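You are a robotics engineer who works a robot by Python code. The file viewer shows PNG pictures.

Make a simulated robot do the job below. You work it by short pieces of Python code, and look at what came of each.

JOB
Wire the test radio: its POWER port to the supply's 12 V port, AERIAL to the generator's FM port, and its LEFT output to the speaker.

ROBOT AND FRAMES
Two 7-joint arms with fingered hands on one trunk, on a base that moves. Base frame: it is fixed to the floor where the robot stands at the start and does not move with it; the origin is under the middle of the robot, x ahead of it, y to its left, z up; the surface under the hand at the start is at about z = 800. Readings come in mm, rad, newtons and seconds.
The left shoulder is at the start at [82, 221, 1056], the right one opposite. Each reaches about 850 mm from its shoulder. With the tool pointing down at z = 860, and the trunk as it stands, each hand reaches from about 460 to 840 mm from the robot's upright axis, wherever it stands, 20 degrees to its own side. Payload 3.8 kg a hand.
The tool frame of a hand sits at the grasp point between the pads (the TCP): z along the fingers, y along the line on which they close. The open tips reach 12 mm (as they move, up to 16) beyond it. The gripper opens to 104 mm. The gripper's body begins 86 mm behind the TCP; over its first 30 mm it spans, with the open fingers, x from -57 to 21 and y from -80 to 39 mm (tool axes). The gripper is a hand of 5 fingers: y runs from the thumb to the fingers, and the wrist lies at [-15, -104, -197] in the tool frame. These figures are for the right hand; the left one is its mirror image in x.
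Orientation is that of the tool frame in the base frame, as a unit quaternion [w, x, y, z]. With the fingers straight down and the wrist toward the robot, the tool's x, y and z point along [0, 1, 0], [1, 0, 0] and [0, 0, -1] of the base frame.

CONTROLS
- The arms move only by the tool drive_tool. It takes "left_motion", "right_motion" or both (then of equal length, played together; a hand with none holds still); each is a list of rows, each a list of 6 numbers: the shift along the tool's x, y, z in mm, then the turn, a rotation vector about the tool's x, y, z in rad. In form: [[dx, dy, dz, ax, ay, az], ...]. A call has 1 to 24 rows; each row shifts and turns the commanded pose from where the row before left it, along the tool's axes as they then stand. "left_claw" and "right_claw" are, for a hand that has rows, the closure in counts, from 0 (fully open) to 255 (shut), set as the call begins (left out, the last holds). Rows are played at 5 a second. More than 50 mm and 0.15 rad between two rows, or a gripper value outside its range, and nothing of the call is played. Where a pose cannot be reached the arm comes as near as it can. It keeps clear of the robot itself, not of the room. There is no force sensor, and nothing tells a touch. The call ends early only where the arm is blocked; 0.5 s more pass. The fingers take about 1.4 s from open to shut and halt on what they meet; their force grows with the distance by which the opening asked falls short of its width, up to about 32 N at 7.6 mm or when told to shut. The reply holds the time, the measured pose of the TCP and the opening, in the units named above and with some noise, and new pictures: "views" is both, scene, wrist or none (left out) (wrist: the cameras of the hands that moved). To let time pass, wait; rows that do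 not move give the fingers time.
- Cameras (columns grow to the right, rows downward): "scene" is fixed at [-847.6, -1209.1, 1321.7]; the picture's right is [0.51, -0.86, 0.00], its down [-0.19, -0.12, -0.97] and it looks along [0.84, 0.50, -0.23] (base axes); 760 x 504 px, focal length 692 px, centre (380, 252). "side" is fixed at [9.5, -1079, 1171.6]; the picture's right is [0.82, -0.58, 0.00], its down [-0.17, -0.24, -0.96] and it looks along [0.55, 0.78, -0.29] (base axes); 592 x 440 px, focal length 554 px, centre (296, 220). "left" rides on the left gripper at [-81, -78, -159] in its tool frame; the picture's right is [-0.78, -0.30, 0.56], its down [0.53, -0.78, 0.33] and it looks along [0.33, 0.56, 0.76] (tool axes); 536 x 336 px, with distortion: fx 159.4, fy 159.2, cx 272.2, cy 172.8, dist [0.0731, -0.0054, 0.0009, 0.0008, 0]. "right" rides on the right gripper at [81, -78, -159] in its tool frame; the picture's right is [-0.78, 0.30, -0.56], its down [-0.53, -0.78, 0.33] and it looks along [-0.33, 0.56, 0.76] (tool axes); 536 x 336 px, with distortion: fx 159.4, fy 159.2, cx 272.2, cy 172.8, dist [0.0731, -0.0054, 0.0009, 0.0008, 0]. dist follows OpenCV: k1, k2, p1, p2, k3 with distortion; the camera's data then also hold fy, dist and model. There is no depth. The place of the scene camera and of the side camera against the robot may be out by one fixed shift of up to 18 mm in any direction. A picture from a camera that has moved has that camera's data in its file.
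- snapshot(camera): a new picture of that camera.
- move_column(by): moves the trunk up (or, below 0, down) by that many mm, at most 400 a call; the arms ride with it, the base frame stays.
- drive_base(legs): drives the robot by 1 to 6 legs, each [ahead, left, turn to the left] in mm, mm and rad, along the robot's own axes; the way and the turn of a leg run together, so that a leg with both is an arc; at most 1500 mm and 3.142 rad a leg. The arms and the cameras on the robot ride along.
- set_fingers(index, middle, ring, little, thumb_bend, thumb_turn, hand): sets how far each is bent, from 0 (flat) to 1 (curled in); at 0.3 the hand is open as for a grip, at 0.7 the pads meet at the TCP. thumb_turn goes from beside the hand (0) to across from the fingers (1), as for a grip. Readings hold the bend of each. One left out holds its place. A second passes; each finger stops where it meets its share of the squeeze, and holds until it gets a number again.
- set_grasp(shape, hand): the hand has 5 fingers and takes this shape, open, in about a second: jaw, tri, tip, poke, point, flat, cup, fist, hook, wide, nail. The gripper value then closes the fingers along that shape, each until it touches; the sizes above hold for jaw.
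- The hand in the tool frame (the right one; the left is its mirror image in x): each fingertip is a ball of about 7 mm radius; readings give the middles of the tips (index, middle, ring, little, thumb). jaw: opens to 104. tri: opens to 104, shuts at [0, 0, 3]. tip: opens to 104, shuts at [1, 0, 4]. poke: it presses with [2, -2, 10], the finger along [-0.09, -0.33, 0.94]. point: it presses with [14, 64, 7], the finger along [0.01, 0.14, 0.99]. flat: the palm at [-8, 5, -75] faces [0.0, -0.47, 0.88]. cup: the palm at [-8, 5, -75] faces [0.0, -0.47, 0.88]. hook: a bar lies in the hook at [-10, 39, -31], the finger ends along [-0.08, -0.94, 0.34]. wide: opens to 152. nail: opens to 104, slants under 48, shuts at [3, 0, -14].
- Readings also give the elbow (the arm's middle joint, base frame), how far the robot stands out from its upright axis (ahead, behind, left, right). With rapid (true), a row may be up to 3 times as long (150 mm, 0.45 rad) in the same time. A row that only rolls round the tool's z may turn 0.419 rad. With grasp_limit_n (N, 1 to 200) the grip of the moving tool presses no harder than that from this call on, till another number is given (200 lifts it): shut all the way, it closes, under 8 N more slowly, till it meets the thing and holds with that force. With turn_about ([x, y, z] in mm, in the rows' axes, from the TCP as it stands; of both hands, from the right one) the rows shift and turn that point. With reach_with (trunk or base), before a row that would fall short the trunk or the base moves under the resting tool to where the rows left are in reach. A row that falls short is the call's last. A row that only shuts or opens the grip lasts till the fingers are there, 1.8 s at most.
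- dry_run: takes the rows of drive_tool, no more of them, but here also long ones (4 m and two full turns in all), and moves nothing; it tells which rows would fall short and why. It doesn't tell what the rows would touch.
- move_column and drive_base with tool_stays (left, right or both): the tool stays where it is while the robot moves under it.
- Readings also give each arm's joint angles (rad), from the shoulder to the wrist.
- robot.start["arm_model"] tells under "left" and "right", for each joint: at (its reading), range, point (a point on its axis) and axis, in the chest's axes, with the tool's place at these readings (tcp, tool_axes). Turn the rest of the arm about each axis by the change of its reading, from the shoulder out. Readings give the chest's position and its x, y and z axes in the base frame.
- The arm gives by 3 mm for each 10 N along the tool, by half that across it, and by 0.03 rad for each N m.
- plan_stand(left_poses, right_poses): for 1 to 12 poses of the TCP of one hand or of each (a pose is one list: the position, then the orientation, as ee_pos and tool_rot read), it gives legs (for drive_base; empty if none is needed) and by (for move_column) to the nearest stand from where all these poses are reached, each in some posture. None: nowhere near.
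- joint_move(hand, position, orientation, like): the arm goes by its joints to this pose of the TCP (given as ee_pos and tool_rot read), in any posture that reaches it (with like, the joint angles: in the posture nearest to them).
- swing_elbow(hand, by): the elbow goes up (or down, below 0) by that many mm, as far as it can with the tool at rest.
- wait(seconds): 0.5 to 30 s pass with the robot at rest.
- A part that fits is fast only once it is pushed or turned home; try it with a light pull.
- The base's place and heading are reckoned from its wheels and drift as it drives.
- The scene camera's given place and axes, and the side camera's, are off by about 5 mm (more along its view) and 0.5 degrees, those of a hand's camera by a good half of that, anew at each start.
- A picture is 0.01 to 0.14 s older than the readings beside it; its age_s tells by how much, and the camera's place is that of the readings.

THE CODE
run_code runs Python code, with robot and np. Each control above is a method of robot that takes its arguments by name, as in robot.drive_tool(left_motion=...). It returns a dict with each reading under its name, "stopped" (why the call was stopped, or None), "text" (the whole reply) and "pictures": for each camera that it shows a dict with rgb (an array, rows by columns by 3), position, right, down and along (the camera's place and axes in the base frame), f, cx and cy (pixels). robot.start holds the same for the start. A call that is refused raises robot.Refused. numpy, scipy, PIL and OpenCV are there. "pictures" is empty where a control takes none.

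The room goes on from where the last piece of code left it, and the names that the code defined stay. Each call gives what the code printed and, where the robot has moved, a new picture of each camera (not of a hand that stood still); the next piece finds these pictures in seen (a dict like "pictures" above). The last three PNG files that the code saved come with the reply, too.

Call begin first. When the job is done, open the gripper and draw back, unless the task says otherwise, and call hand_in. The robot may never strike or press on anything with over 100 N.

Request:
begin()

```text
The code runs in /workdir/runs/start0.
clock: 0.0
left_ee_pos: [530.7, -5.9, 1148.1]
left_tool_rot: [0.0, 0.707, 0.707, 0.001]
left_opening: 103.6
left_shape: jaw
left_bend: [0.3, 0.3, 0.3, 0.3, 0.3, 0.97]
left_fingertips: [[-5.8, 58.1, 2.7], [11.0, 58.6, 3.8], [27.3, 59.2, 0.0], [43.4, 56.8, -19.0], [-0.4, -59.0, 1.9]]
left_joint angles: [2.054, 0.202, -0.955, 1.48, 1.068, -2.011, 1.033]
left_elbow: [360.8, 256.7, 1140.1]
right_ee_pos: [335.4, -450.0, 1147.0]
right_tool_rot: [-0.001, 0.707, 0.707, 0.0]
right_opening: 103.8
right_shape: jaw
right_bend: [0.3, 0.3, 0.3, 0.3, 0.3, 0.97]
right_fingertips: [[6.3, 57.9, 3.6], [-10.5, 59.3, 4.2], [-28.1, 59.3, -0.1], [-43.1, 56.8, -18.0], [0.6, -59.0, 2.0]]
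right_joint angles: [-0.209, 1.468, 1.562, 1.915, 1.684, -2.011, 0.267]
right_elbow: [81.3, -514.9, 1056.9]
trunk travel left (down, up): [-144.0, 312.0]
robot x, y, heading: [0.5, -4.5, -0.001]
stands out: [607.0, 316.0, 331.0, 572.0]
chest position: [42.8, -0.6, 1064.9]
chest axes: [[0.9678, 0.0, -0.2517], [0.0, 1.0, 0.0001], [0.2517, -0.0001, 0.9678]]
at 0 s; pictures: scene, right, left, side
```

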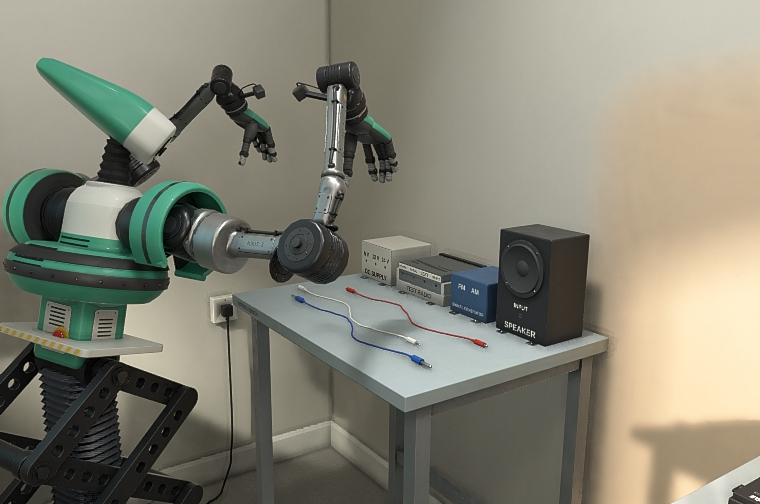

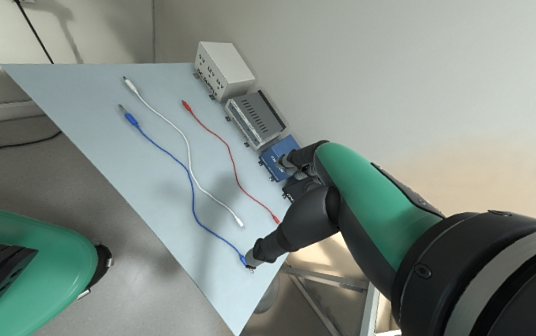

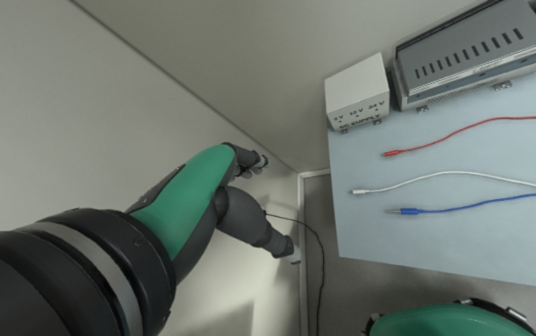

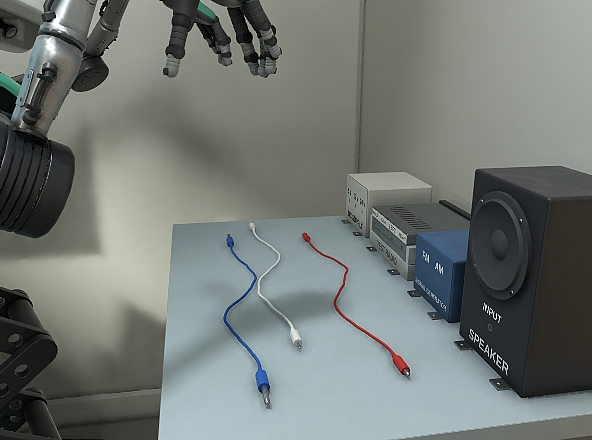

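```python
import numpy as np, cv2, json
from PIL import Image
print(robot.start.keys())
for k,p in robot.start['pictures'].items():
    print(k,{a:b for a,b in p.items() if a!='rgb'})
print(robot.start['arm_model'])
def crop(p,box,s,name):
    im=Image.fromarray(p['rgb'] if isinstance(p,dict) else p).crop(box)
    im=im.resize((int(im.width*s),int(im.height*s)),Image.LANCZOS); im.save(name)
P=robot.start['pictures']
crop(P['scene'],(280,210,610,390),4,'a.png')
crop(P['side'],(200,150,592,430),3.5,'b.png')
crop(P['left'],(300,0,536,240),5,'c.png')
```

```text
dict_keys(['stopped', 'text', 'clock', 'left_ee_pos', 'left_tool_rot', 'left_opening', 'left_shape', 'left_bend', 'left_fingertips', 'left_joint angles', 'left_elbow', 'right_ee_pos', 'right_tool_rot', 'right_opening', 'right_shape', 'right_bend', 'right_fingertips', 'right_joint angles', 'right_elbow', 'trunk travel left (down, up)', 'robot x, y, heading', 'stands out', 'chest position', 'chest axes', 'pictures', 'arm_model'])
scene {'position': array([ -847.6, -1209.1,  1321.7]), 'right': array([ 0.5109, -0.8596,  0.    ]), 'down': array([-0.1943, -0.1155, -0.9741]), 'along': array([ 0.8374,  0.4977, -0.226 ]), 'f': 692.4, 'cx': 380.0, 'cy': 252.0, 'age_s': 0.105}
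right {'position': array([ 259.1, -370.8, 1306.7]), 'right': array([ 0.2965, -0.7761,  0.5567]), 'down': array([-0.7775, -0.5346, -0.3311]), 'along': array([ 0.5545, -0.3347, -0.7619]), 'f': 159.4, 'cx': 272.2, 'cy': 172.8, 'fy': 159.2, 'dist': array([ 0.0731, -0.0054,  0.0009,  0.0008,  0.    ]), 'model': 'radial', 'age_s': 0.033}
left {'position': array([ 454. ,  -86.9, 1307.4]), 'right': array([-0.2938, -0.7761, -0.558 ]), 'down': array([-0.7771,  0.5339, -0.3335]), 'along': array([ 0.5567,  0.3357, -0.7599]), 'f': 159.4, 'cx': 272.2, 'cy': 172.8, 'fy': 159.2, 'dist': array([ 0.0731, -0.0054,  0.0009,  0.0008,  0.    ]), 'model': 'radial', 'age_s': 0.052}
side {'position': array([    9.5, -1079. ,  1171.6]), 'right': array([ 0.8178, -0.5755,  0.    ]), 'down': array([-0.1659, -0.2358, -0.9575]), 'along': array([ 0.551 ,  0.7831, -0.2883]), 'f': 554.4, 'cx': 296.0, 'cy': 220.0, 'age_s': 0.09}
{'left': {'at': [2.05495, 0.20246, -0.954, 1.48004, 1.06832, -2.0101, 1.03341], 'range': [[-1.15192, 2.96706], [-0.40143, 2.56563], [-2.56563, 2.56563], [0.03491, 2.51327], [-2.86234, 2.86234], [-2.00713, 2.00713], [-3.00197, 3.00197]], 'point': [[39.7, 152.2, 0.2], [39.7, 221.2, 0.2], [115.6, 238.8, 40.1], [289.1, 256.3, 150.8], [310.2, 182.8, 228.5], [300.2, 9.4, 368.4], [343.3, 9.4, 334.2]], 'axis': [[0.0, -1.0, 0.0001], [-0.4658, 0.0001, 0.8849], [-0.8668, -0.2011, -0.4562], [0.4829, -0.5667, -0.6676], [0.0452, 0.7775, -0.6273], [-0.5339, -0.5119, -0.673], [-0.7834, 0.0, 0.6215]], 'slides': [False, False, False, False, False, False, False], 'tcp': [450.9, -5.6, 203.8], 'tool_axes': [[0.0, 1.0, 0.0], [0.9678, 0.0, 0.2516], [0.2516, 0.0, -0.9678]]}, 'right': {'at': [-0.20944, 1.46817, 1.56137, 1.9155, 1.68494, -2.0101, 0.26721], 'range': [[-1.15192, 2.96706], [-0.40143, 2.56563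], [-2.56563, 2.56563], [0.03491, 2.51327], [-2.86234, 2.86234], [-2.00713, 2.00713], [-3.00197, 3.00197]], 'point': [[39.6, -152.0, 0.2], [39.6, -221.0, 0.2], [37.8, -308.1, -8.5], [39.8, -514.5, -0.3], [63.4, -518.0, 106.1], [110.3, -464.5, 317.5], [153.4, -464.6, 283.3]], 'axis': [[0.0, -1.0, 0.0001], [-0.9782, 0.0001, 0.2076], [-0.0213, -0.9947, -0.1001], [-0.9762, -0.0009, 0.2168], [0.2102, 0.2398, 0.9478], [0.1637, -0.9644, 0.2077], [0.783, -0.0011, -0.6221]], 'slides': [False, False, False, False, False, False, False], 'tcp': [260.9, -449.8, 152.7], 'tool_axes': [[0.0006, 1.0, -0.001], [0.968, -0.0003, 0.2509], [0.2509, -0.0012, -0.968]]}}
at 0 s; pictures: a.png, b.png, c.png
```

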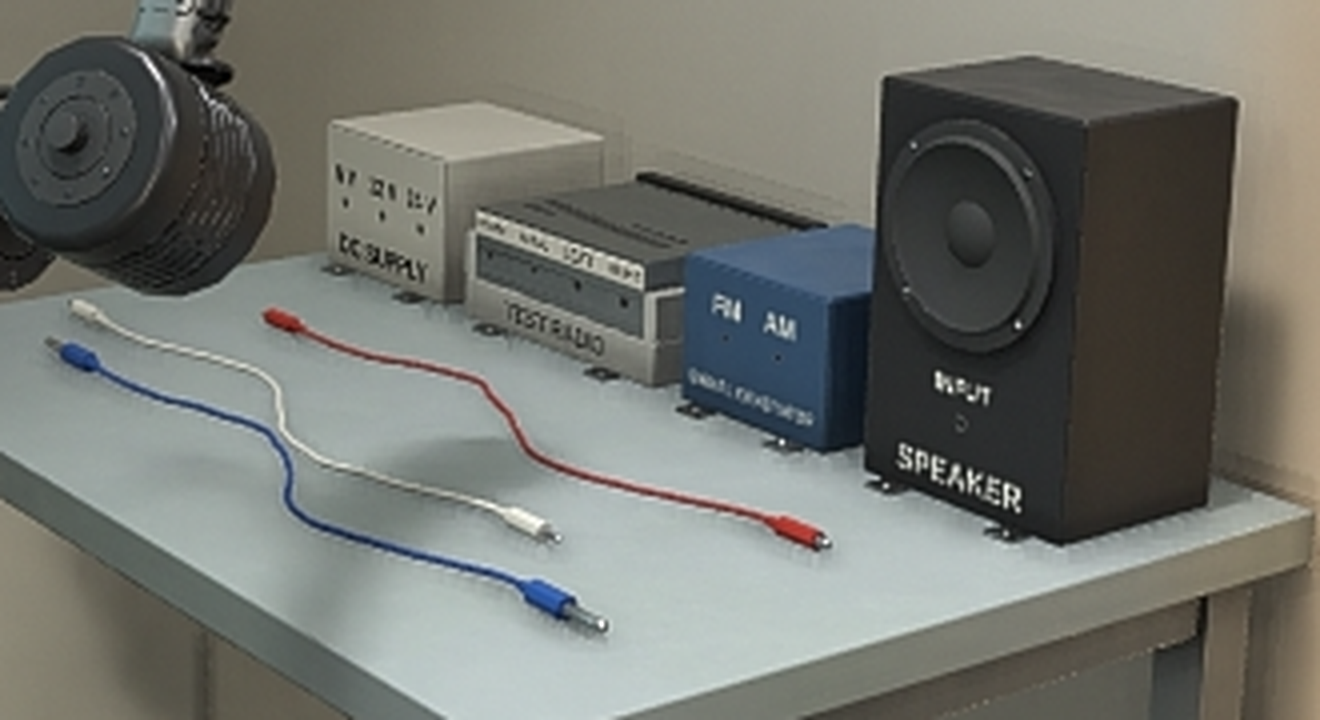

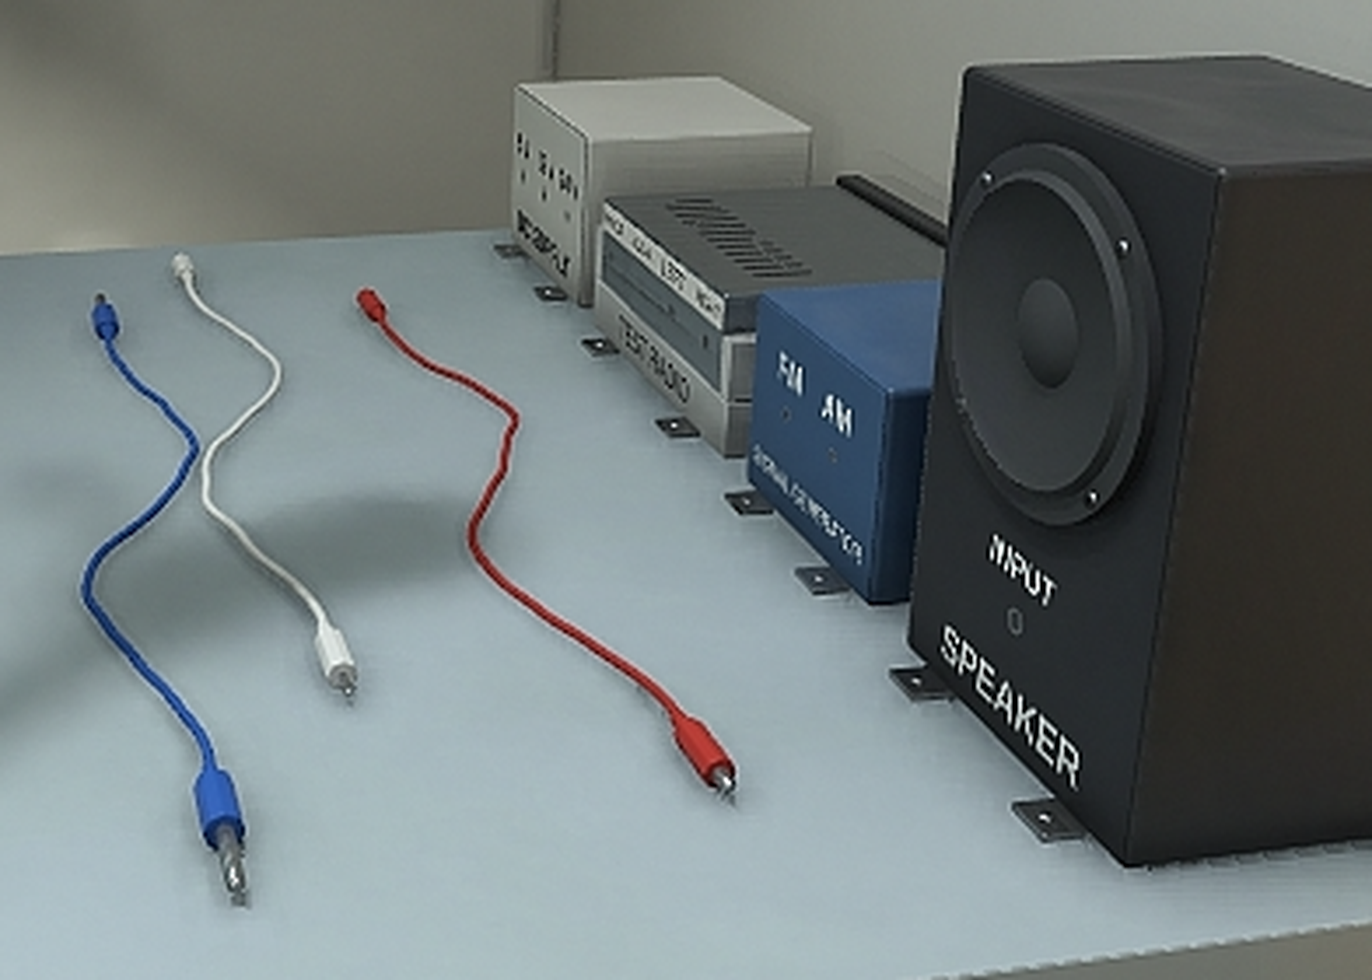

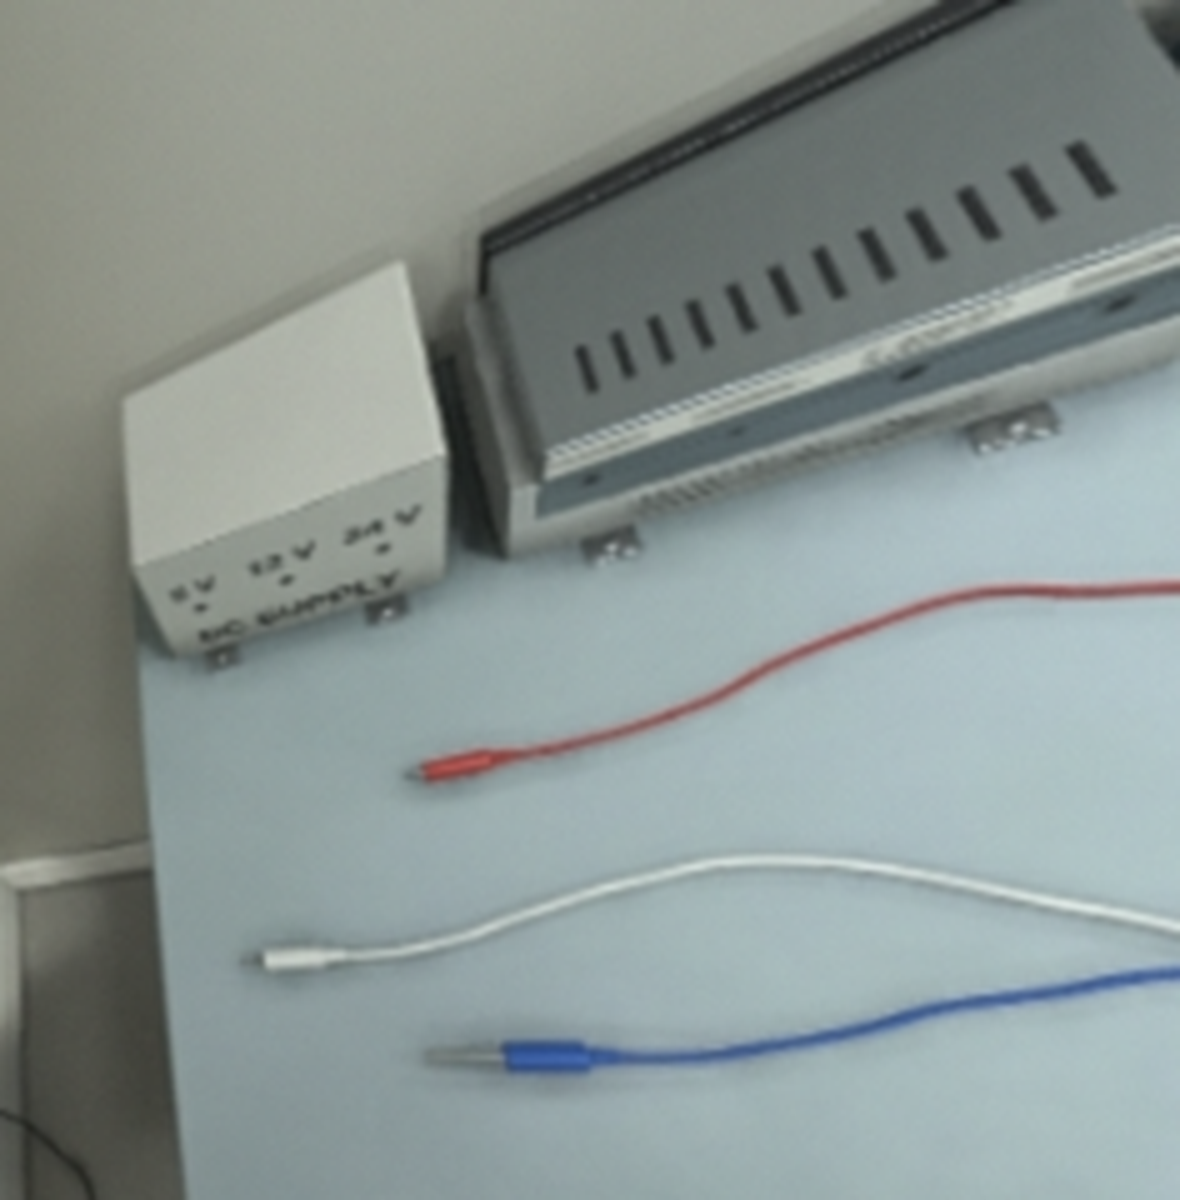

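```python
from scipy.spatial.transform import Rotation as Rot
np.set_printoptions(precision=1,suppress=True,linewidth=150)
def ray(p,u,v):
    if 'dist' in p:
        K=np.array([[p['f'],0,p['cx']],[0,p['fy'],p['cy']],[0,0,1.]])
        x,y=cv2.undistortPointsIter(np.array([[[u,v]]],float),K,np.array(p['dist'],float),None,None,(3,100,1e-10))[0,0]
    else:
        x=(u-p['cx'])/p['f']; y=(v-p['cy'])/p['f']
    d=x*np.array(p['right'])+y*np.array(p['down'])+np.array(p['along'])
    return np.array(p['position'],float),d/np.linalg.norm(d)
def proj(p,X):
    X=np.atleast_2d(np.array(X,float))-np.array(p['position'])
    c=np.stack([X@p['right'],X@p['down'],X@p['along']],-1)
    x=c[:,0]/c[:,2]; y=c[:,1]/c[:,2]
    if 'dist' in p:
        k1,k2,p1,p2,k3=p['dist']; r2=x*x+y*y; q=1+k1*r2+k2*r2**2+k3*r2**3
        xd=x*q+2*p1*x*y+p2*(r2+2*x*x); yd=y*q+p1*(r2+2*y*y)+2*p2*x*y
        out=np.stack([p['f']*xd+p['cx'],p['fy']*yd+p['cy']],-1)
    else: out=np.stack([p['f']*x+p['cx'],p['f']*y+p['cy']],-1)
    return out if len(out)>1 else out[0]
def onplane(p,u,v,val,ax=2):
    o,d=ray(p,u,v); return o+d*(val-o[ax])/d[ax]
def tri(obs):
    A=np.zeros((3,3));b=np.zeros(3);rs=[]
    for p,u,v in obs:
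        o,d=ray(p,u,v);M=np.eye(3)-np.outer(d,d);A+=M;b+=M@o;rs.append((o,M))
    X=np.linalg.solve(A,b)
    return X,np.array([np.linalg.norm(M@(X-o)) for o,M in rs])
S=P['scene'];D=P['side'];L=P['left'];R=P['right']
a=lambda u,v:(S,280+u/4-.5,210+v/4-.5)
b=lambda u,v:(D,200+u/3.5-.5,150+v/3.5-.5)
c=lambda u,v:(L,300+u/5-.5,v/5-.5)
pts={'12V':[a(382,216),b(543,197),c(287,579)],
'5V':[a(346,203),b(523,176),c(201,607)],
'24V':[a(420,229),b(568,217),c(383,548)],
'POWER':[a(490,255),c(591,479)],
'AERIAL':[a(534,269),c(738,432)],
'LEFT':[a(578,285),b(672,311),c(909,373)],
'RIGHT':[a(624,302),b(706,342),c(1119,303)],
'FM':[a(725,338),b(787,413)],
'AM':[a(778,357),b(833,455)],
'SPK':[a(961,423),b(1015,622)],
'blueLbody':[a(77,357),b(105,320),c(548,1056)],
'whiteLbody':[a(88,312),b(182,266),c(297,958)],
'redLbody':[a(282,320),b(371,303),c(458,765)],
'blueRbody':[a(548,598),b(219,806)],
'whiteRbody':[a(528,523),b(335,658)],
'redRbody':[a(797,532),b(706,752)],
'supply top FR':[a(443,160),b(587,139),c(445,453)],
'supply top FL':[a(331,123),b(517,85),c(135,565)],
'spk top FR':[a(1087,126),b(1222,172)],
'spk top FL':[a(884,76),b(966,69)],
'spk bot FR':[a(1062,543),b(1128,865)],
}
for k,o in pts.items(): print(k,*tri(o))
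crop(R,(100,30,330,290),5,'a.png')
```

```text
12V [ 784.  -212.6  850.7] [10.6  9.6  2.9]
5V [ 803.8 -169.9  851.3] [11.1  9.8  2.9]
24V [ 765.5 -255.1  850.4] [10.1  9.1  2.4]
POWER [ 738.8 -334.3  841.8] [1.3 1.3]
AERIAL [ 718.4 -378.   842.1] [2.3 2.3]
LEFT [ 692.9 -416.1  849.4] [9.9 9.3 2.2]
RIGHT [ 673.3 -459.1  849. ] [9.7 9.2 2. ]
FM [ 602.9 -566.7  861.7] [7.5 7.5]
AM [ 585.  -607.8  861. ] [7.6 7.6]
SPK [ 530.7 -735.9  858. ] [8.2 8.2]
blueLbody [ 505.7 -156.1  809.6] [7.9 8.5 2.9]
whiteLbody [593.4 -96.3 810.2] [10.   9.8  3.3]
redLbody [ 648.9 -216.7  808.1] [9.9 9.3 2.6]
blueRbody [ 293.7 -611.3  812. ] [6.3 6.3]
whiteRbody [ 378.6 -555.1  813.6] [6.2 6.2]
redRbody [ 448.3 -677.6  809.9] [7.1 7.1]
supply top FR [ 754.8 -280.2  904.7] [9.6 8.8 2.3]
supply top FL [ 815.6 -149.   906.1] [11.8 10.2  3.5]
spk top FR [ 470.  -817.2 1040.9] [6.1 6.1]
spk top FL [ 536.5 -686.7 1039.9] [4.4 4.4]
spk bot FR [ 514.4 -797.8  805.7] [8.5 8.5]
at 0 s; pictures: a.png
```

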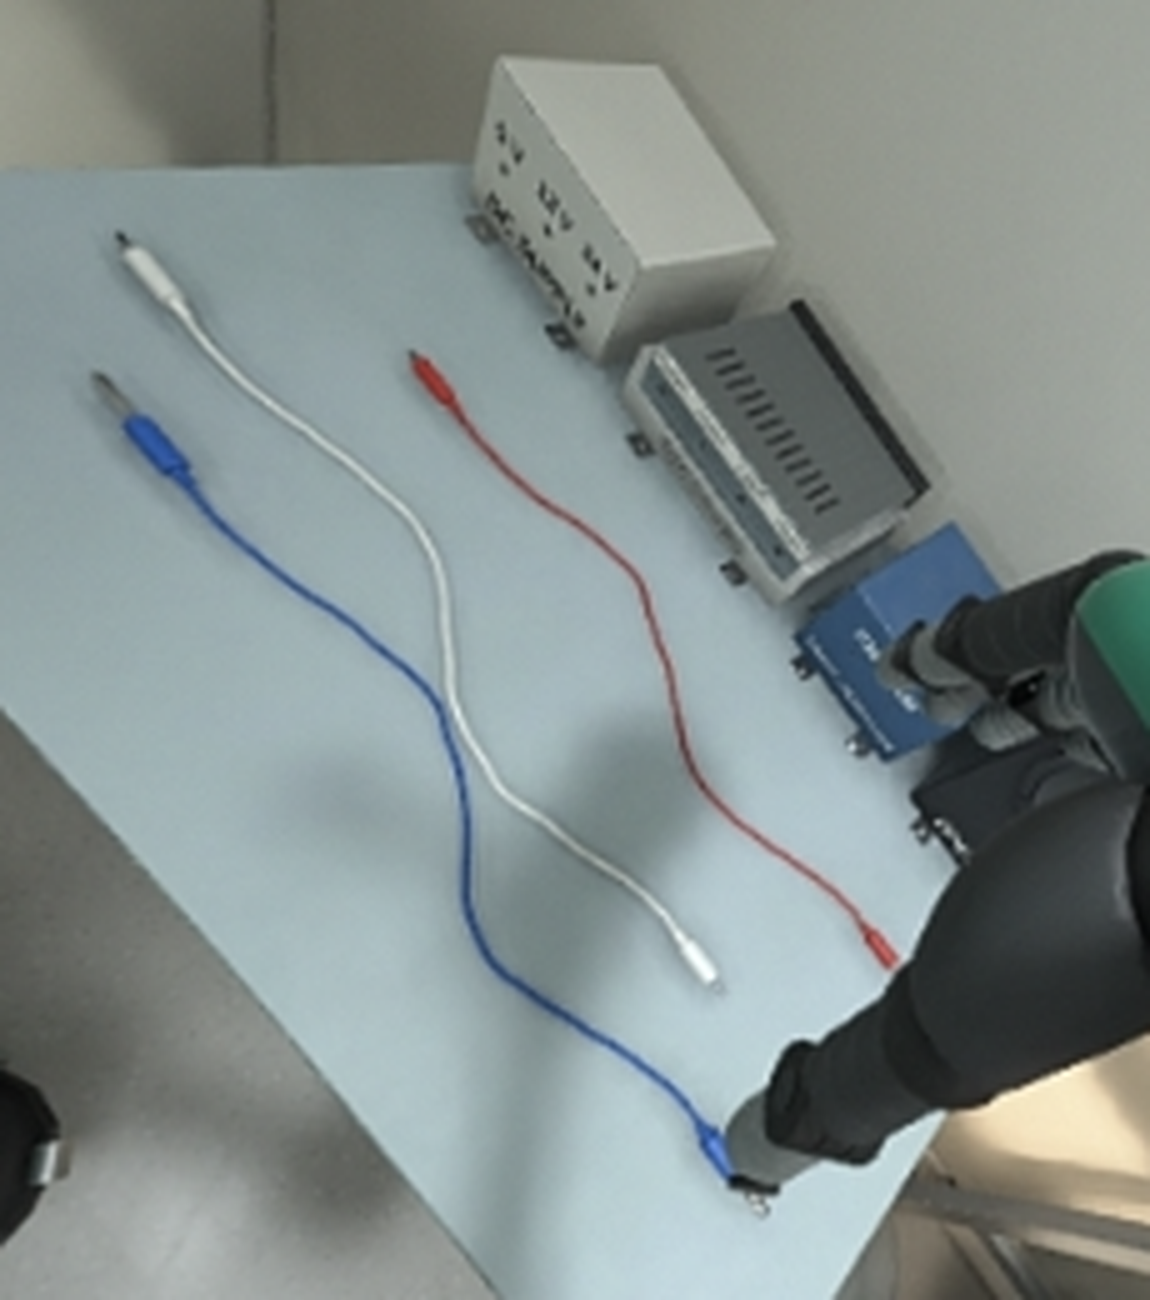

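```python
for sh in ['tri','tip','nail']:
    r=robot.set_grasp(shape=sh,hand='right')
    print(sh,'open',r['right_opening'],r['right_bend'],r['right_fingertips'])
    for cl in [150,200,225,255]:
        r=robot.drive_tool(right_motion=[[0]*6],right_claw=cl)
        print(sh,cl,r['right_opening'],r['right_bend'],r['right_fingertips'],r['right_ee_pos'],r['right_tool_rot'])
        if cl==225:
            s=robot.snapshot(camera='side')['pictures']['side']; q=robot.snapshot(camera='right')['pictures']['right']; l=robot.snapshot(camera='scene')['pictures']['scene']
            im=Image.new('RGB',(1500,600))
            im.paste(Image.fromarray(s['rgb']).crop((150,0,300,100)).resize((600,400),Image.LANCZOS),(0,0))
            im.paste(Image.fromarray(q['rgb']).crop((230,120,400,290)).resize((600,600),Image.LANCZOS),(600,0))
            im.paste(Image.fromarray(l['rgb']).crop((330,90,405,200)).resize((300,440),Image.LANCZOS),(1200,0))
            im.save(sh+'.png')
    r=robot.drive_tool(right_motion=[[0]*6],right_claw=0)
print(r['text'])
```

```text
tri open 101.9 [0.31, 0.3, 0.92, 0.92, 0.3, 0.97] [[8.1, 58.2, 3.2], [-9.3, 59.1, 3.7], [-25.5, -7.6, -50.3], [-36.6, -10.4, -55.1], [0.6, -59.0, 2.0]]
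tri 150 41.7 [0.54, 0.53, 0.95, 0.96, 0.55, 1.0] [[8.7, 27.7, 4.5], [-8.8, 29.1, 4.5], [-24.8, -6.8, -55.7], [-36.1, -8.3, -61.9], [-0.1, -29.7, 3.3]] [335.4, -450.0, 1147.0] [-0.001, 0.707, 0.707, 0.0]
tri 200 22.5 [0.62, 0.62, 0.95, 0.96, 0.62, 1.0] [[8.5, 17.6, 4.4], [-8.2, 17.7, 3.9], [-24.8, -6.8, -55.7], [-37.4, -9.4, -62.0], [0.1, -17.2, 2.6]] [335.4, -450.0, 1147.0] [-0.001, 0.707, 0.707, 0.0]
tri 225 10.1 [0.69, 0.69, 0.96, 0.97, 0.66, 1.0] [[8.3, 10.9, 2.9], [-8.6, 9.9, 3.3], [-24.4, -7.2, -56.7], [-37.6, -7.8, -63.7], [0.1, -6.6, 1.2]] [335.4, -450.0, 1147.0] [-0.001, 0.707, 0.707, 0.0]
tri 255 0.3 [0.71, 0.71, 0.95, 0.96, 0.7, 1.0] [[9.7, 3.5, 3.1], [-8.5, 3.7, 3.9], [-24.6, -6.7, -55.9], [-36.1, -8.0, -61.8], [0.1, -3.9, 1.7]] [335.4, -450.0, 1147.0] [-0.001, 0.707, 0.707, 0.0]
tip open 97.0 [0.31, 0.92, 0.95, 0.96, 0.33, 0.98] [[-0.1, 57.2, 2.4], [-9.3, -2.7, -44.4], [-25.0, -7.1, -55.4], [-36.1, -8.0, -61.8], [-0.4, -59.3, 1.5]]
tip 150 42.3 [0.54, 0.93, 0.95, 0.96, 0.54, 1.0] [[0.1, 27.9, 4.6], [-8.8, -3.8, -47.9], [-25.0, -7.1, -55.4], [-36.1, -8.0, -61.8], [-0.2, -29.0, 3.3]] [335.4, -450.0, 1147.0] [-0.001, 0.707, 0.707, 0.0]
tip 200 20.8 [0.61, 0.93, 0.95, 0.96, 0.62, 1.0] [[0.0, 18.1, 4.5], [-8.7, -3.0, -47.6], [-25.0, -7.1, -55.4], [-36.5, -8.0, -62.1], [-0.3, -18.4, 3.3]] [335.4, -450.0, 1147.0] [-0.001, 0.707, 0.707, 0.0]
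tip 225 12.6 [0.66, 0.93, 0.95, 0.96, 0.65, 1.0] [[1.5, 12.3, 3.9], [-9.0, -4.3, -47.5], [-25.0, -7.1, -55.4], [-35.9, -8.0, -61.2], [0.0, -12.8, 3.5]] [335.4, -450.0, 1147.0] [-0.001, 0.707, 0.707, 0.0]
tip 255 0.0 [0.7, 0.94, 0.96, 0.97, 0.7, 1.0] [[1.6, 3.3, 4.1], [-9.9, -3.9, -48.9], [-25.8, -7.6, -55.8], [-36.3, -8.1, -62.5], [-0.3, -6.4, 2.8]] [335.4, -450.0, 1147.0] [-0.001, 0.707, 0.707, 0.0]
nail open 97.2 [0.3, 0.93, 0.95, 0.96, 0.35, 0.97] [[-0.1, 59.6, 1.6], [-9.1, -4.3, -47.2], [-25.6, -7.1, -54.8], [-35.5, -8.4, -61.7], [-0.7, -59.6, 0.7]]
nail 150 42.2 [0.63, 0.93, 0.95, 0.96, 0.41, 1.0] [[0.3, 27.6, -12.9], [-9.1, -4.3, -47.2], [-25.6, -7.1, -54.8], [-35.7, -7.9, -60.3], [1.0, -28.7, -15.0]] [335.4, -450.0, 1147.0] [-0.001, 0.707, 0.707, 0.0]
nail 200 22.4 [0.72, 0.93, 0.95, 0.96, 0.5, 1.0] [[3.1, 19.4, -14.2], [-9.1, -4.3, -47.2], [-25.6, -7.1, -54.8], [-36.0, -7.4, -61.8], [2.8, -19.5, -14.2]] [335.4, -450.0, 1147.0] [-0.001, 0.707, 0.707, 0.0]
nail 225 13.9 [0.74, 0.93, 0.95, 0.96, 0.5, 1.0] [[3.5, 13.6, -14.3], [-9.1, -4.3, -47.2], [-25.6, -7.1, -54.8], [-36.0, -7.4, -61.8], [3.0, -14.7, -14.5]] [335.4, -450.0, 1147.0] [-0.001, 0.707, 0.707, 0.0]
nail 255 0.0 [0.76, 0.94, 0.96, 0.97, 0.52, 1.0] [[3.8, 3.4, -14.5], [-8.7, -4.6, -49.4], [-25.0, -7.8, -57.6], [-35.8, -7.9, -63.0], [3.1, -6.7, -15.2]] [335.4, -450.0, 1147.0] [-0.001, 0.707, 0.707, 0.0]
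clock: 34.8
left_ee_pos: [530.6, -5.9, 1148.1]
left_tool_rot: [0.0, 0.707, 0.707, 0.001]
left_opening: 103.6
left_shape: jaw
left_bend: [0.3, 0.3, 0.3, 0.3, 0.3, 0.97]
left_fingertips: [[-5.8, 58.1, 2.7], [11.0, 58.6, 3.8], [27.3, 59.2, 0.0], [43.4, 56.8, -19.0], [-0.4, -59.0, 1.9]]
left_joint angles: [2.054, 0.202, -0.955, 1.48, 1.068, -2.011, 1.033]
left_elbow: [360.8, 256.7, 1140.1]
right_ee_pos: [335.4, -450.0, 1147.0]
right_tool_rot: [-0.001, 0.707, 0.707, 0.0]
right_opening: 96.5
right_shape: nail
right_bend: [0.31, 0.93, 0.95, 0.96, 0.33, 0.97]
right_fingertips: [[-0.2, 58.4, 2.5], [-8.6, -3.9, -46.9], [-25.1, -7.5, -55.1], [-36.3, -8.7, -62.7], [-0.1, -58.5, 2.1]]
right_joint angles: [-0.209, 1.468, 1.562, 1.915, 1.684, -2.011, 0.267]
right_elbow: [81.3, -514.9, 1056.9]
right joints allow a turn about the tool's z of: [0.175, -0.698]
trunk travel left (down, up): [-144.0, 312.0]
robot x, y, heading: [0.5, -4.5, -0.001]
stands out: [607.0, 316.0, 331.0, 572.0]
chest position: [42.8, -0.6, 1064.9]
chest axes: [[0.9678, 0.0, -0.2517], [0.0, 1.0, 0.0001], [0.2517, -0.0001, 0.9678]]
at 35 s; pictures: scene, right, side, tri.png, tip.png, nail.png
```

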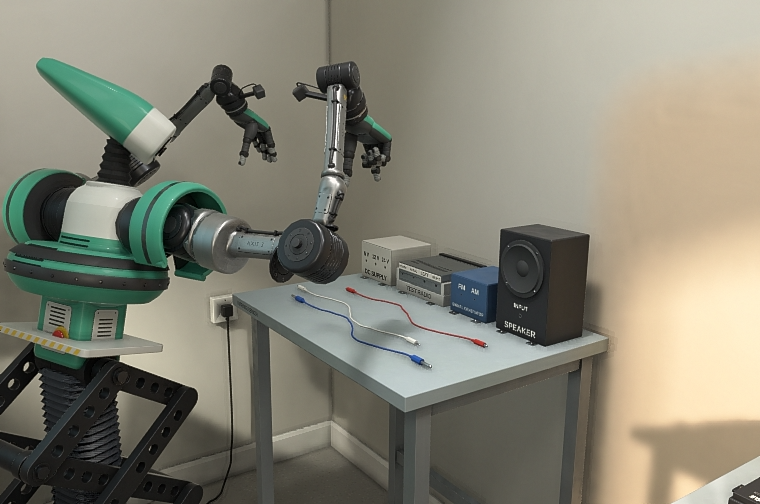

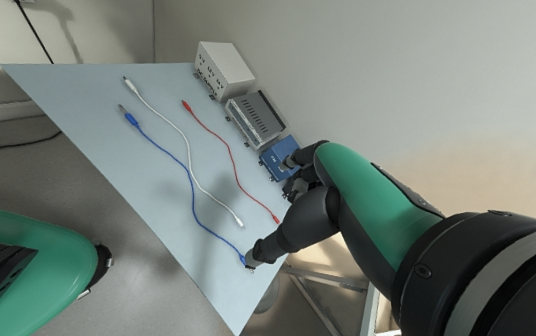

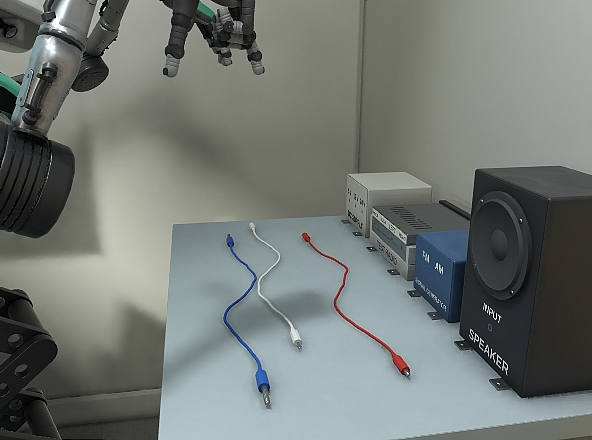

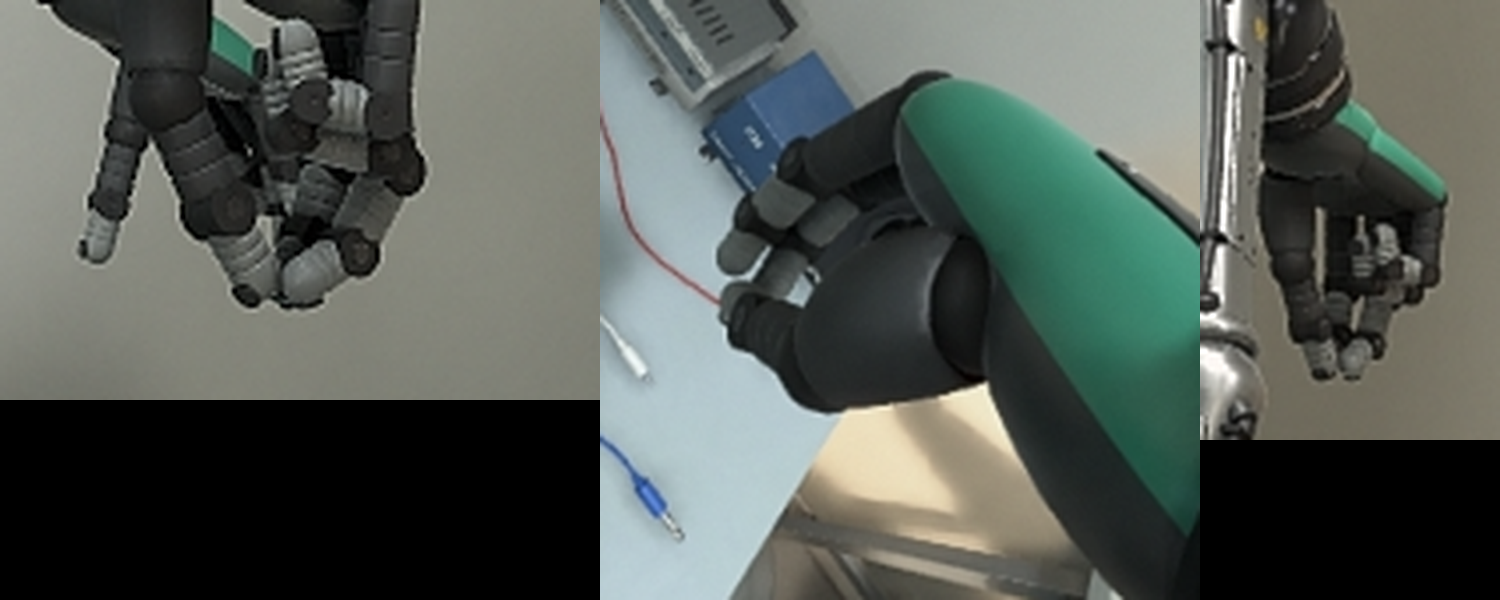

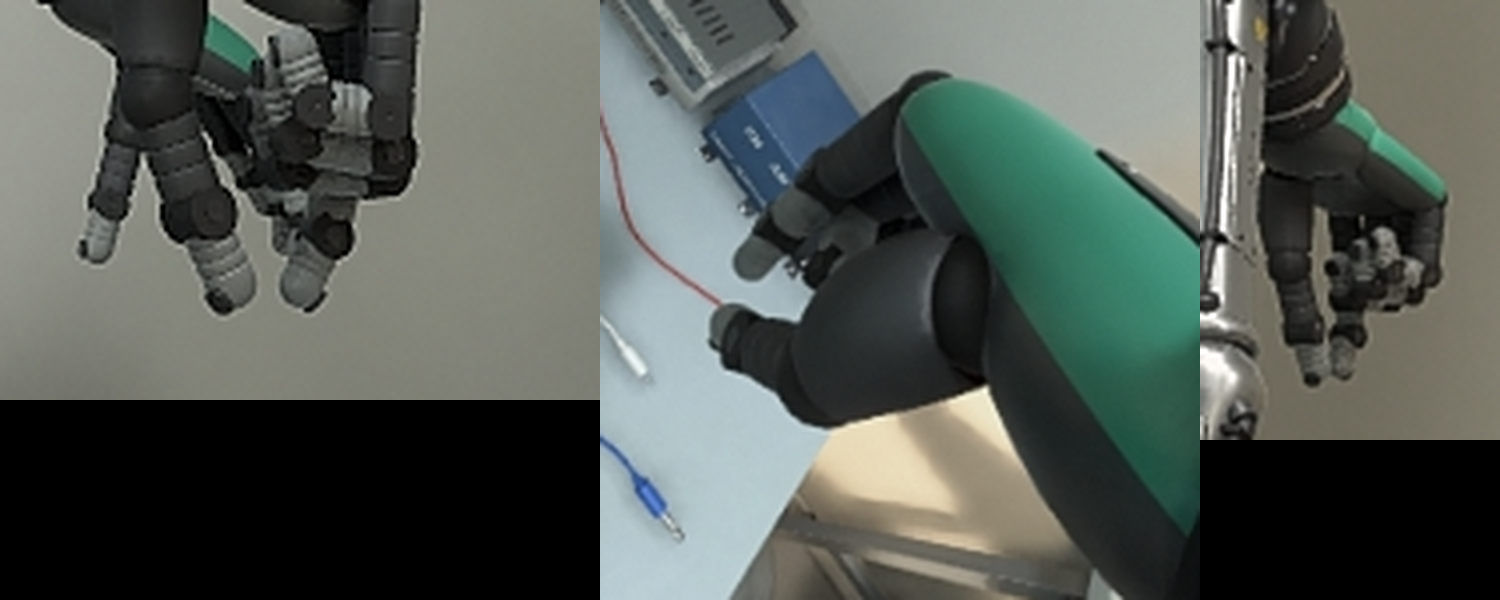

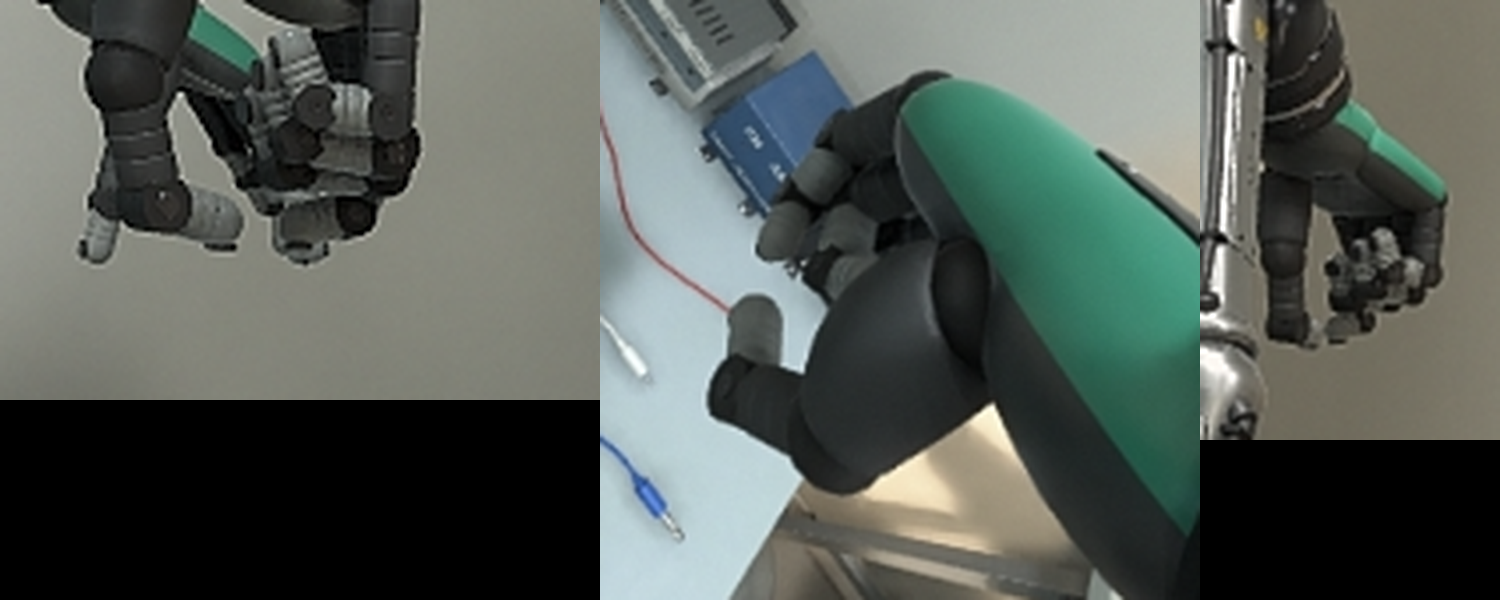

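```python
th0=np.radians(-25)
def tf(X,th=th0):
    X=np.array(X,float); return np.array([X[0]*np.cos(th)+X[1]*np.sin(th),-X[0]*np.sin(th)+X[1]*np.cos(th),X[2]])
for n,p,u,v in [('FL',L,339,257),('F',L,535,287),('Ledge',L,328,130),('FL',R,1,64),('FR',R,237,336),('Ledge',R,190,63),('Redge',R,287,254),
    ('FL',S,232,294),('FR',S,406,398),('BR',S,608,338),('FL',D,173,224)]:
    X=onplane(p,u,v,800); print(n,X,tf(X))
rr=lambda u,v:(R,100+u/5-.5,30+v/5-.5)
for k,o in {'12V':[c(287,579),rr(548,231)],'5V':[c(201,607),rr(505,168)],'24V':[c(383,548),rr(592,290)],'POWER':[c(591,479),rr(664,392)],'LEFT':[c(909,373),rr(741,499)],'RIGHT':[c(1119,303),rr(778,551)],
  'bl':[c(548,1056),rr(157,445)],'wh':[c(297,958),rr(148,272)],'rd':[c(458,765),rr(433,381)]}.items():
    X,e=tri(o); print(k,X,tf(X),e)
AM=robot.start['arm_model']
def fk(hand,q,chest_p,chest_R,all=False):
    m=AM[hand]; Rm=np.eye(3); t=np.zeros(3); pts=[]; axs=[]
    for i in range(7):
        ax=np.array(m['axis'][i]); ax=ax/np.linalg.norm(ax); pt=np.array(m['point'][i])
        pts.append(chest_p+chest_R@(Rm@pt+t)); axs.append(chest_R@Rm@ax)
        Ri=Rot.from_rotvec(ax*(q[i]-m['at'][i])).as_matrix()
        t=t+Rm@(pt-Ri@pt); Rm=Rm@Ri
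    p=chest_p+chest_R@(Rm@np.array(m['tcp'])+t); Rt=chest_R@Rm@np.array(m['tool_axes']).T
    return (p,Rt,np.array(pts),np.array(axs)) if all else (p,Rt)
def chest(r): return np.array(r['chest position']),np.array(r['chest axes']).T
for h in ['left','right']:
    p,Rt,pts_,axs=fk(h,r[h+'_joint angles'],*chest(r),all=True); print(p,Rt.round(3).tolist(),'\n',pts_)
print(robot.dry_run(right_motion=[[0,0,100,0,0,0]])['text'])
```

```text
FL [471.3  42.1 800. ] [409.3 237.3 800. ]
F [ 354.2 -214.4  800. ] [411.6 -44.6 800. ]
Ledge [ 842.5 -130.3  800. ] [818.6 238.  800. ]
FL [470.1  43.3 800. ] [407.8 237.9 800. ]
FR [ 151.6 -661.9  800. ] [ 417.2 -535.8  800. ]
Ledge [ 829.8 -122.   800. ] [803.6 240.1 800. ]
Redge [ 370.4 -759.4  800. ] [ 656.7 -531.7  800. ]
FL [463.4  25.1 800. ] [409.4 218.6 800. ]
FR [ 138.7 -675.7  800. ] [ 411.3 -553.8  800. ]
BR [ 628.1 -908.   800. ] [ 953.  -557.4  800. ]
FL [473.2  65.3 800. ] [401.2 259.2 800. ]
12V [ 782.9 -209.4  854.3] [798.  141.1 854.3] [1.2 1.2]
5V [ 802.  -166.7  855.7] [797.3 187.8 855.7] [0.8 0.8]
24V [ 764.9 -252.1  853.1] [799.8  94.8 853.1] [0.3 0.3]
POWER [ 732.  -328.2  850.5] [802.1  11.9 850.5] [0.3 0.3]
LEFT [ 693.5 -413.5  850. ] [803.3 -81.7 850. ] [0.1 0.1]
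RIGHT [ 673.7 -456.2  850.2] [ 803.4 -128.7  850.2] [0.1 0.1]
bl [ 507.  -154.2  810.2] [524.6  74.5 810.2] [1.8 1.8]
wh [592.2 -93.1 816.2] [576.1 165.9 816.2] [2.7 2.7]
rd [ 648.7 -213.6  810. ] [678.3  80.5 810. ] [1.6 1.6]
[ 530.5   -6.2 1147.9] [[-0.0, 1.0, -0.001], [1.0, 0.0, 0.002], [0.002, -0.001, -1.0]] 
 [[  81.3  151.6 1055.1]
 [  81.3  220.6 1055.1]
 [ 164.8  238.2 1074.6]
 [ 360.7  255.5 1137.8]
 [ 400.7  181.9 1207.6]
 [ 426.4    8.4 1345.3]
 [ 459.4    8.5 1301.3]]
[ 333.5 -450.8 1147.2] [[0.001, 1.0, -0.0], [1.0, -0.001, -0.001], [-0.001, -0.0, -1.0]] 
 [[  81.2 -152.6 1055.1]
 [  81.2 -221.6 1055.1]
 [  77.2 -308.7 1047.1]
 [  81.2 -515.1 1054.5]
 [ 130.7 -518.7 1151.6]
 [ 229.1 -465.3 1344.5]
 [ 262.3 -465.5 1300.6]]
every row is in reach
right fingertips at the last pose, as now bent (base frame): [[392.0, -450.0, 1045.0], [330.0, -459.0, 1094.0], [327.0, -475.0, 1102.0], [326.0, -486.0, 1109.0], [275.0, -450.0, 1045.0]]
at 37 s; pictures: scene, side
```

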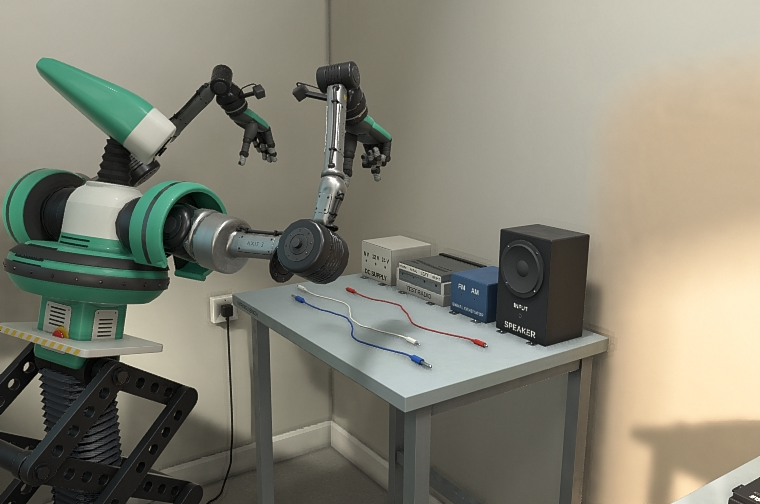

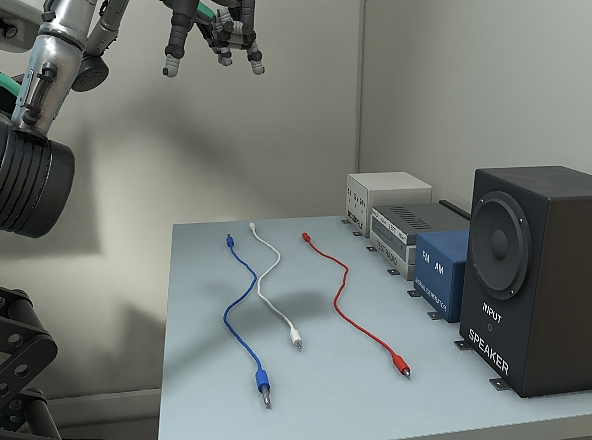

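```python
from scipy.optimize import least_squares
for n,p,u,v in [('floorcorner',L,304,177),('wallL',L,305,300),('floorcorner',S,331,446),('wallL',S,200,490)]:
    X=onplane(p,u,v,0); print(n,X,tf(X))
RT=Rot.from_euler('z',th0).as_matrix()
def W(u,v,z): return RT@np.array([u,v,z],float)
def gripR(hand,yaw,tilt=30,roll=0,pitch=0):
    # plug direction yaw (deg, table frame, 0 = into panel); tilt about pinch axis; roll about plug axis
    d=np.array([1.,0,0]);up=np.array([0,0,1.]);t=np.radians(tilt)
    x=d*np.cos(t)+up*np.sin(t); z=d*np.sin(t)-up*np.cos(t)
    if hand=='left': x=-x
    M=np.stack([x,np.cross(z,x),z],1)
    return RT@Rot.from_euler('z',yaw,degrees=True).as_matrix()@Rot.from_euler('y',-pitch,degrees=True).as_matrix()@Rot.from_euler('x',roll,degrees=True).as_matrix()@M
def ik(hand,p,Rt,cp,cR,q0,w=0.0):
    rg=np.array(AM[hand]['range']); lo=rg[:,0]+.02; hi=rg[:,1]-.02
    q=np.clip(np.array(q0,float),lo,hi)
    for it in range(60):
        pp,RR,pts,axs=fk(hand,q,cp,cR,True)
        e=np.r_[(p-pp)/300,Rot.from_matrix(Rt@RR.T).as_rotvec()]
        if np.linalg.norm(e)<1e-3: return q,True,pts
        J=np.r_[np.cross(axs,pp-pts).T/300,axs.T]
        free=np.ones(7,bool)
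        for k in range(2):
            Jf=J*free; dq=Jf.T@np.linalg.solve(Jf@Jf.T+2e-3*np.eye(6),e)
            bad=((q>=hi)&(dq>0))|((q<=lo)&(dq<0))
            if not bad.any(): break
            free&=~bad
        n=np.abs(dq).max(); q=np.clip(q+dq*min(1,.5/n),lo,hi)
    return q,False,pts
rng=np.random.default_rng(0)
def sols(hand,p,Rt,cp,cR,n=25):
    rg=np.array(AM[hand]['range']); out=[]
    for i in range(n):
        q0=rg[:,0]+(rg[:,1]-rg[:,0])*rng.uniform(.15,.85,7)
        q,ok,pts=ik(hand,p,Rt,cp,cR,q0)
        if ok: out.append((np.minimum(q-rg[:,0],rg[:,1]-q).min(),q,pts))
    out.sort(key=lambda s:-s[0]); return out
cp0,cR0=chest(r)
def chest_at(u,v,hd=0,dz=0):
    Rz=Rot.from_euler('z',th0+np.radians(hd)).as_matrix()
    return W(u,v,0)+Rz@(cp0-np.array([.5,-4.5,0]))+np.array([0,0,dz]),Rz@cR0
def show(name,hand,pos,Rt,ch,k=2):
    s=sols(hand,W(*pos),Rt,*ch)
    print(name,hand,len(s))
    for m,q,pts in s[:k]: print('    m%.2f'%m,q.round(2).tolist(),'elb',tf(pts[3]).round(),'wr',tf(pts[5]).round())
ch=chest_at(50,0)
show('pick redL','right',(678,80,808),gripR('right',90),ch)
show('ins 12V','right',(780,140,850),gripR('right',0),ch)
show('ins POWER','right',(780,12,850),gripR('right',0),ch)
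show('pick blueL','right',(524,74,808),gripR('right',90),ch)
show('pick redR','right',(693,-424,808),gripR('right',-90),ch)
ch=chest_at(50,-250)
show('pick redR','right',(693,-424,808),gripR('right',-90),ch)
show('pick redR','left',(693,-424,808),gripR('left',-90),ch)
show('pick blueR','left',(525,-430,808),gripR('left',-90),ch)
show('ins POWER','left',(780,12,850),gripR('left',0),ch)
show('ins SPK','left',(770,-442,855),gripR('left',0),ch)
```

```text
floorcorner [1164.3  203.6    0. ] [969.2 676.6   0. ]
wallL [343.9 600.5   0. ] [ 57.9 689.6   0. ]
floorcorner [1130.7  184.8    0. ] [946.7 645.3   0. ]
wallL [655.5 396.9   0. ] [426.3 636.7   0. ]
pick redL right 15
    m0.83 [1.69, 0.43, -1.64, 1.54, 0.91, -0.79, 1.56] elb [ 406. -312. 1017.] wr [573. -32. 971.]
    m0.74 [1.26, 0.34, -1.08, 1.54, 0.68, -1.05, 1.23] elb [ 378. -291.  915.] wr [573. -32. 971.]
ins 12V right 0
ins POWER right 0
pick blueL right 16
    m0.37 [1.5, 0.62, -1.53, 2.14, 0.58, -1.13, 1.85] elb [ 372. -364.  975.] wr [420. -38. 971.]
    m0.37 [1.11, 0.55, -1.17, 2.14, 0.47, -1.28, 1.57] elb [ 337. -347.  892.] wr [420. -38. 971.]
pick redR right 0
pick redR right 0
pick redR left 12
    m0.48 [1.67, 0.08, -1.61, 1.19, -2.23, 0.81, -1.6] elb [ 420.  -32. 1009.] wr [ 589. -312.  971.]
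    m0.48 [1.58, 0.08, -1.48, 1.19, 0.83, -0.87, 1.47] elb [416. -32. 987.] wr [ 588. -312.  971.]
pick blueR left 16
    m0.62 [1.66, 0.22, -1.67, 1.85, 0.62, -1.15, 2.04] elb [ 418.    9. 1005.] wr [ 421. -318.  971.]
    m0.53 [1.07, 0.12, -1.17, 1.85, 0.29, -1.39, 1.53] elb [351. -16. 862.] wr [ 420. -318.  971.]
ins POWER left 14
    m0.35 [1.11, -0.01, -0.19, 1.21, -0.59, -1.66, 1.73] elb [370. -34. 886.] wr [ 668.  -92. 1013.]
    m0.33 [1.6, 0.5, -1.33, 1.21, 0.54, -1.67, 2.36] elb [ 395.   91. 1003.] wr [ 668.  -92. 1013.]
ins SPK left 0
at 37 s; pictures: none, as the robot has not moved
```

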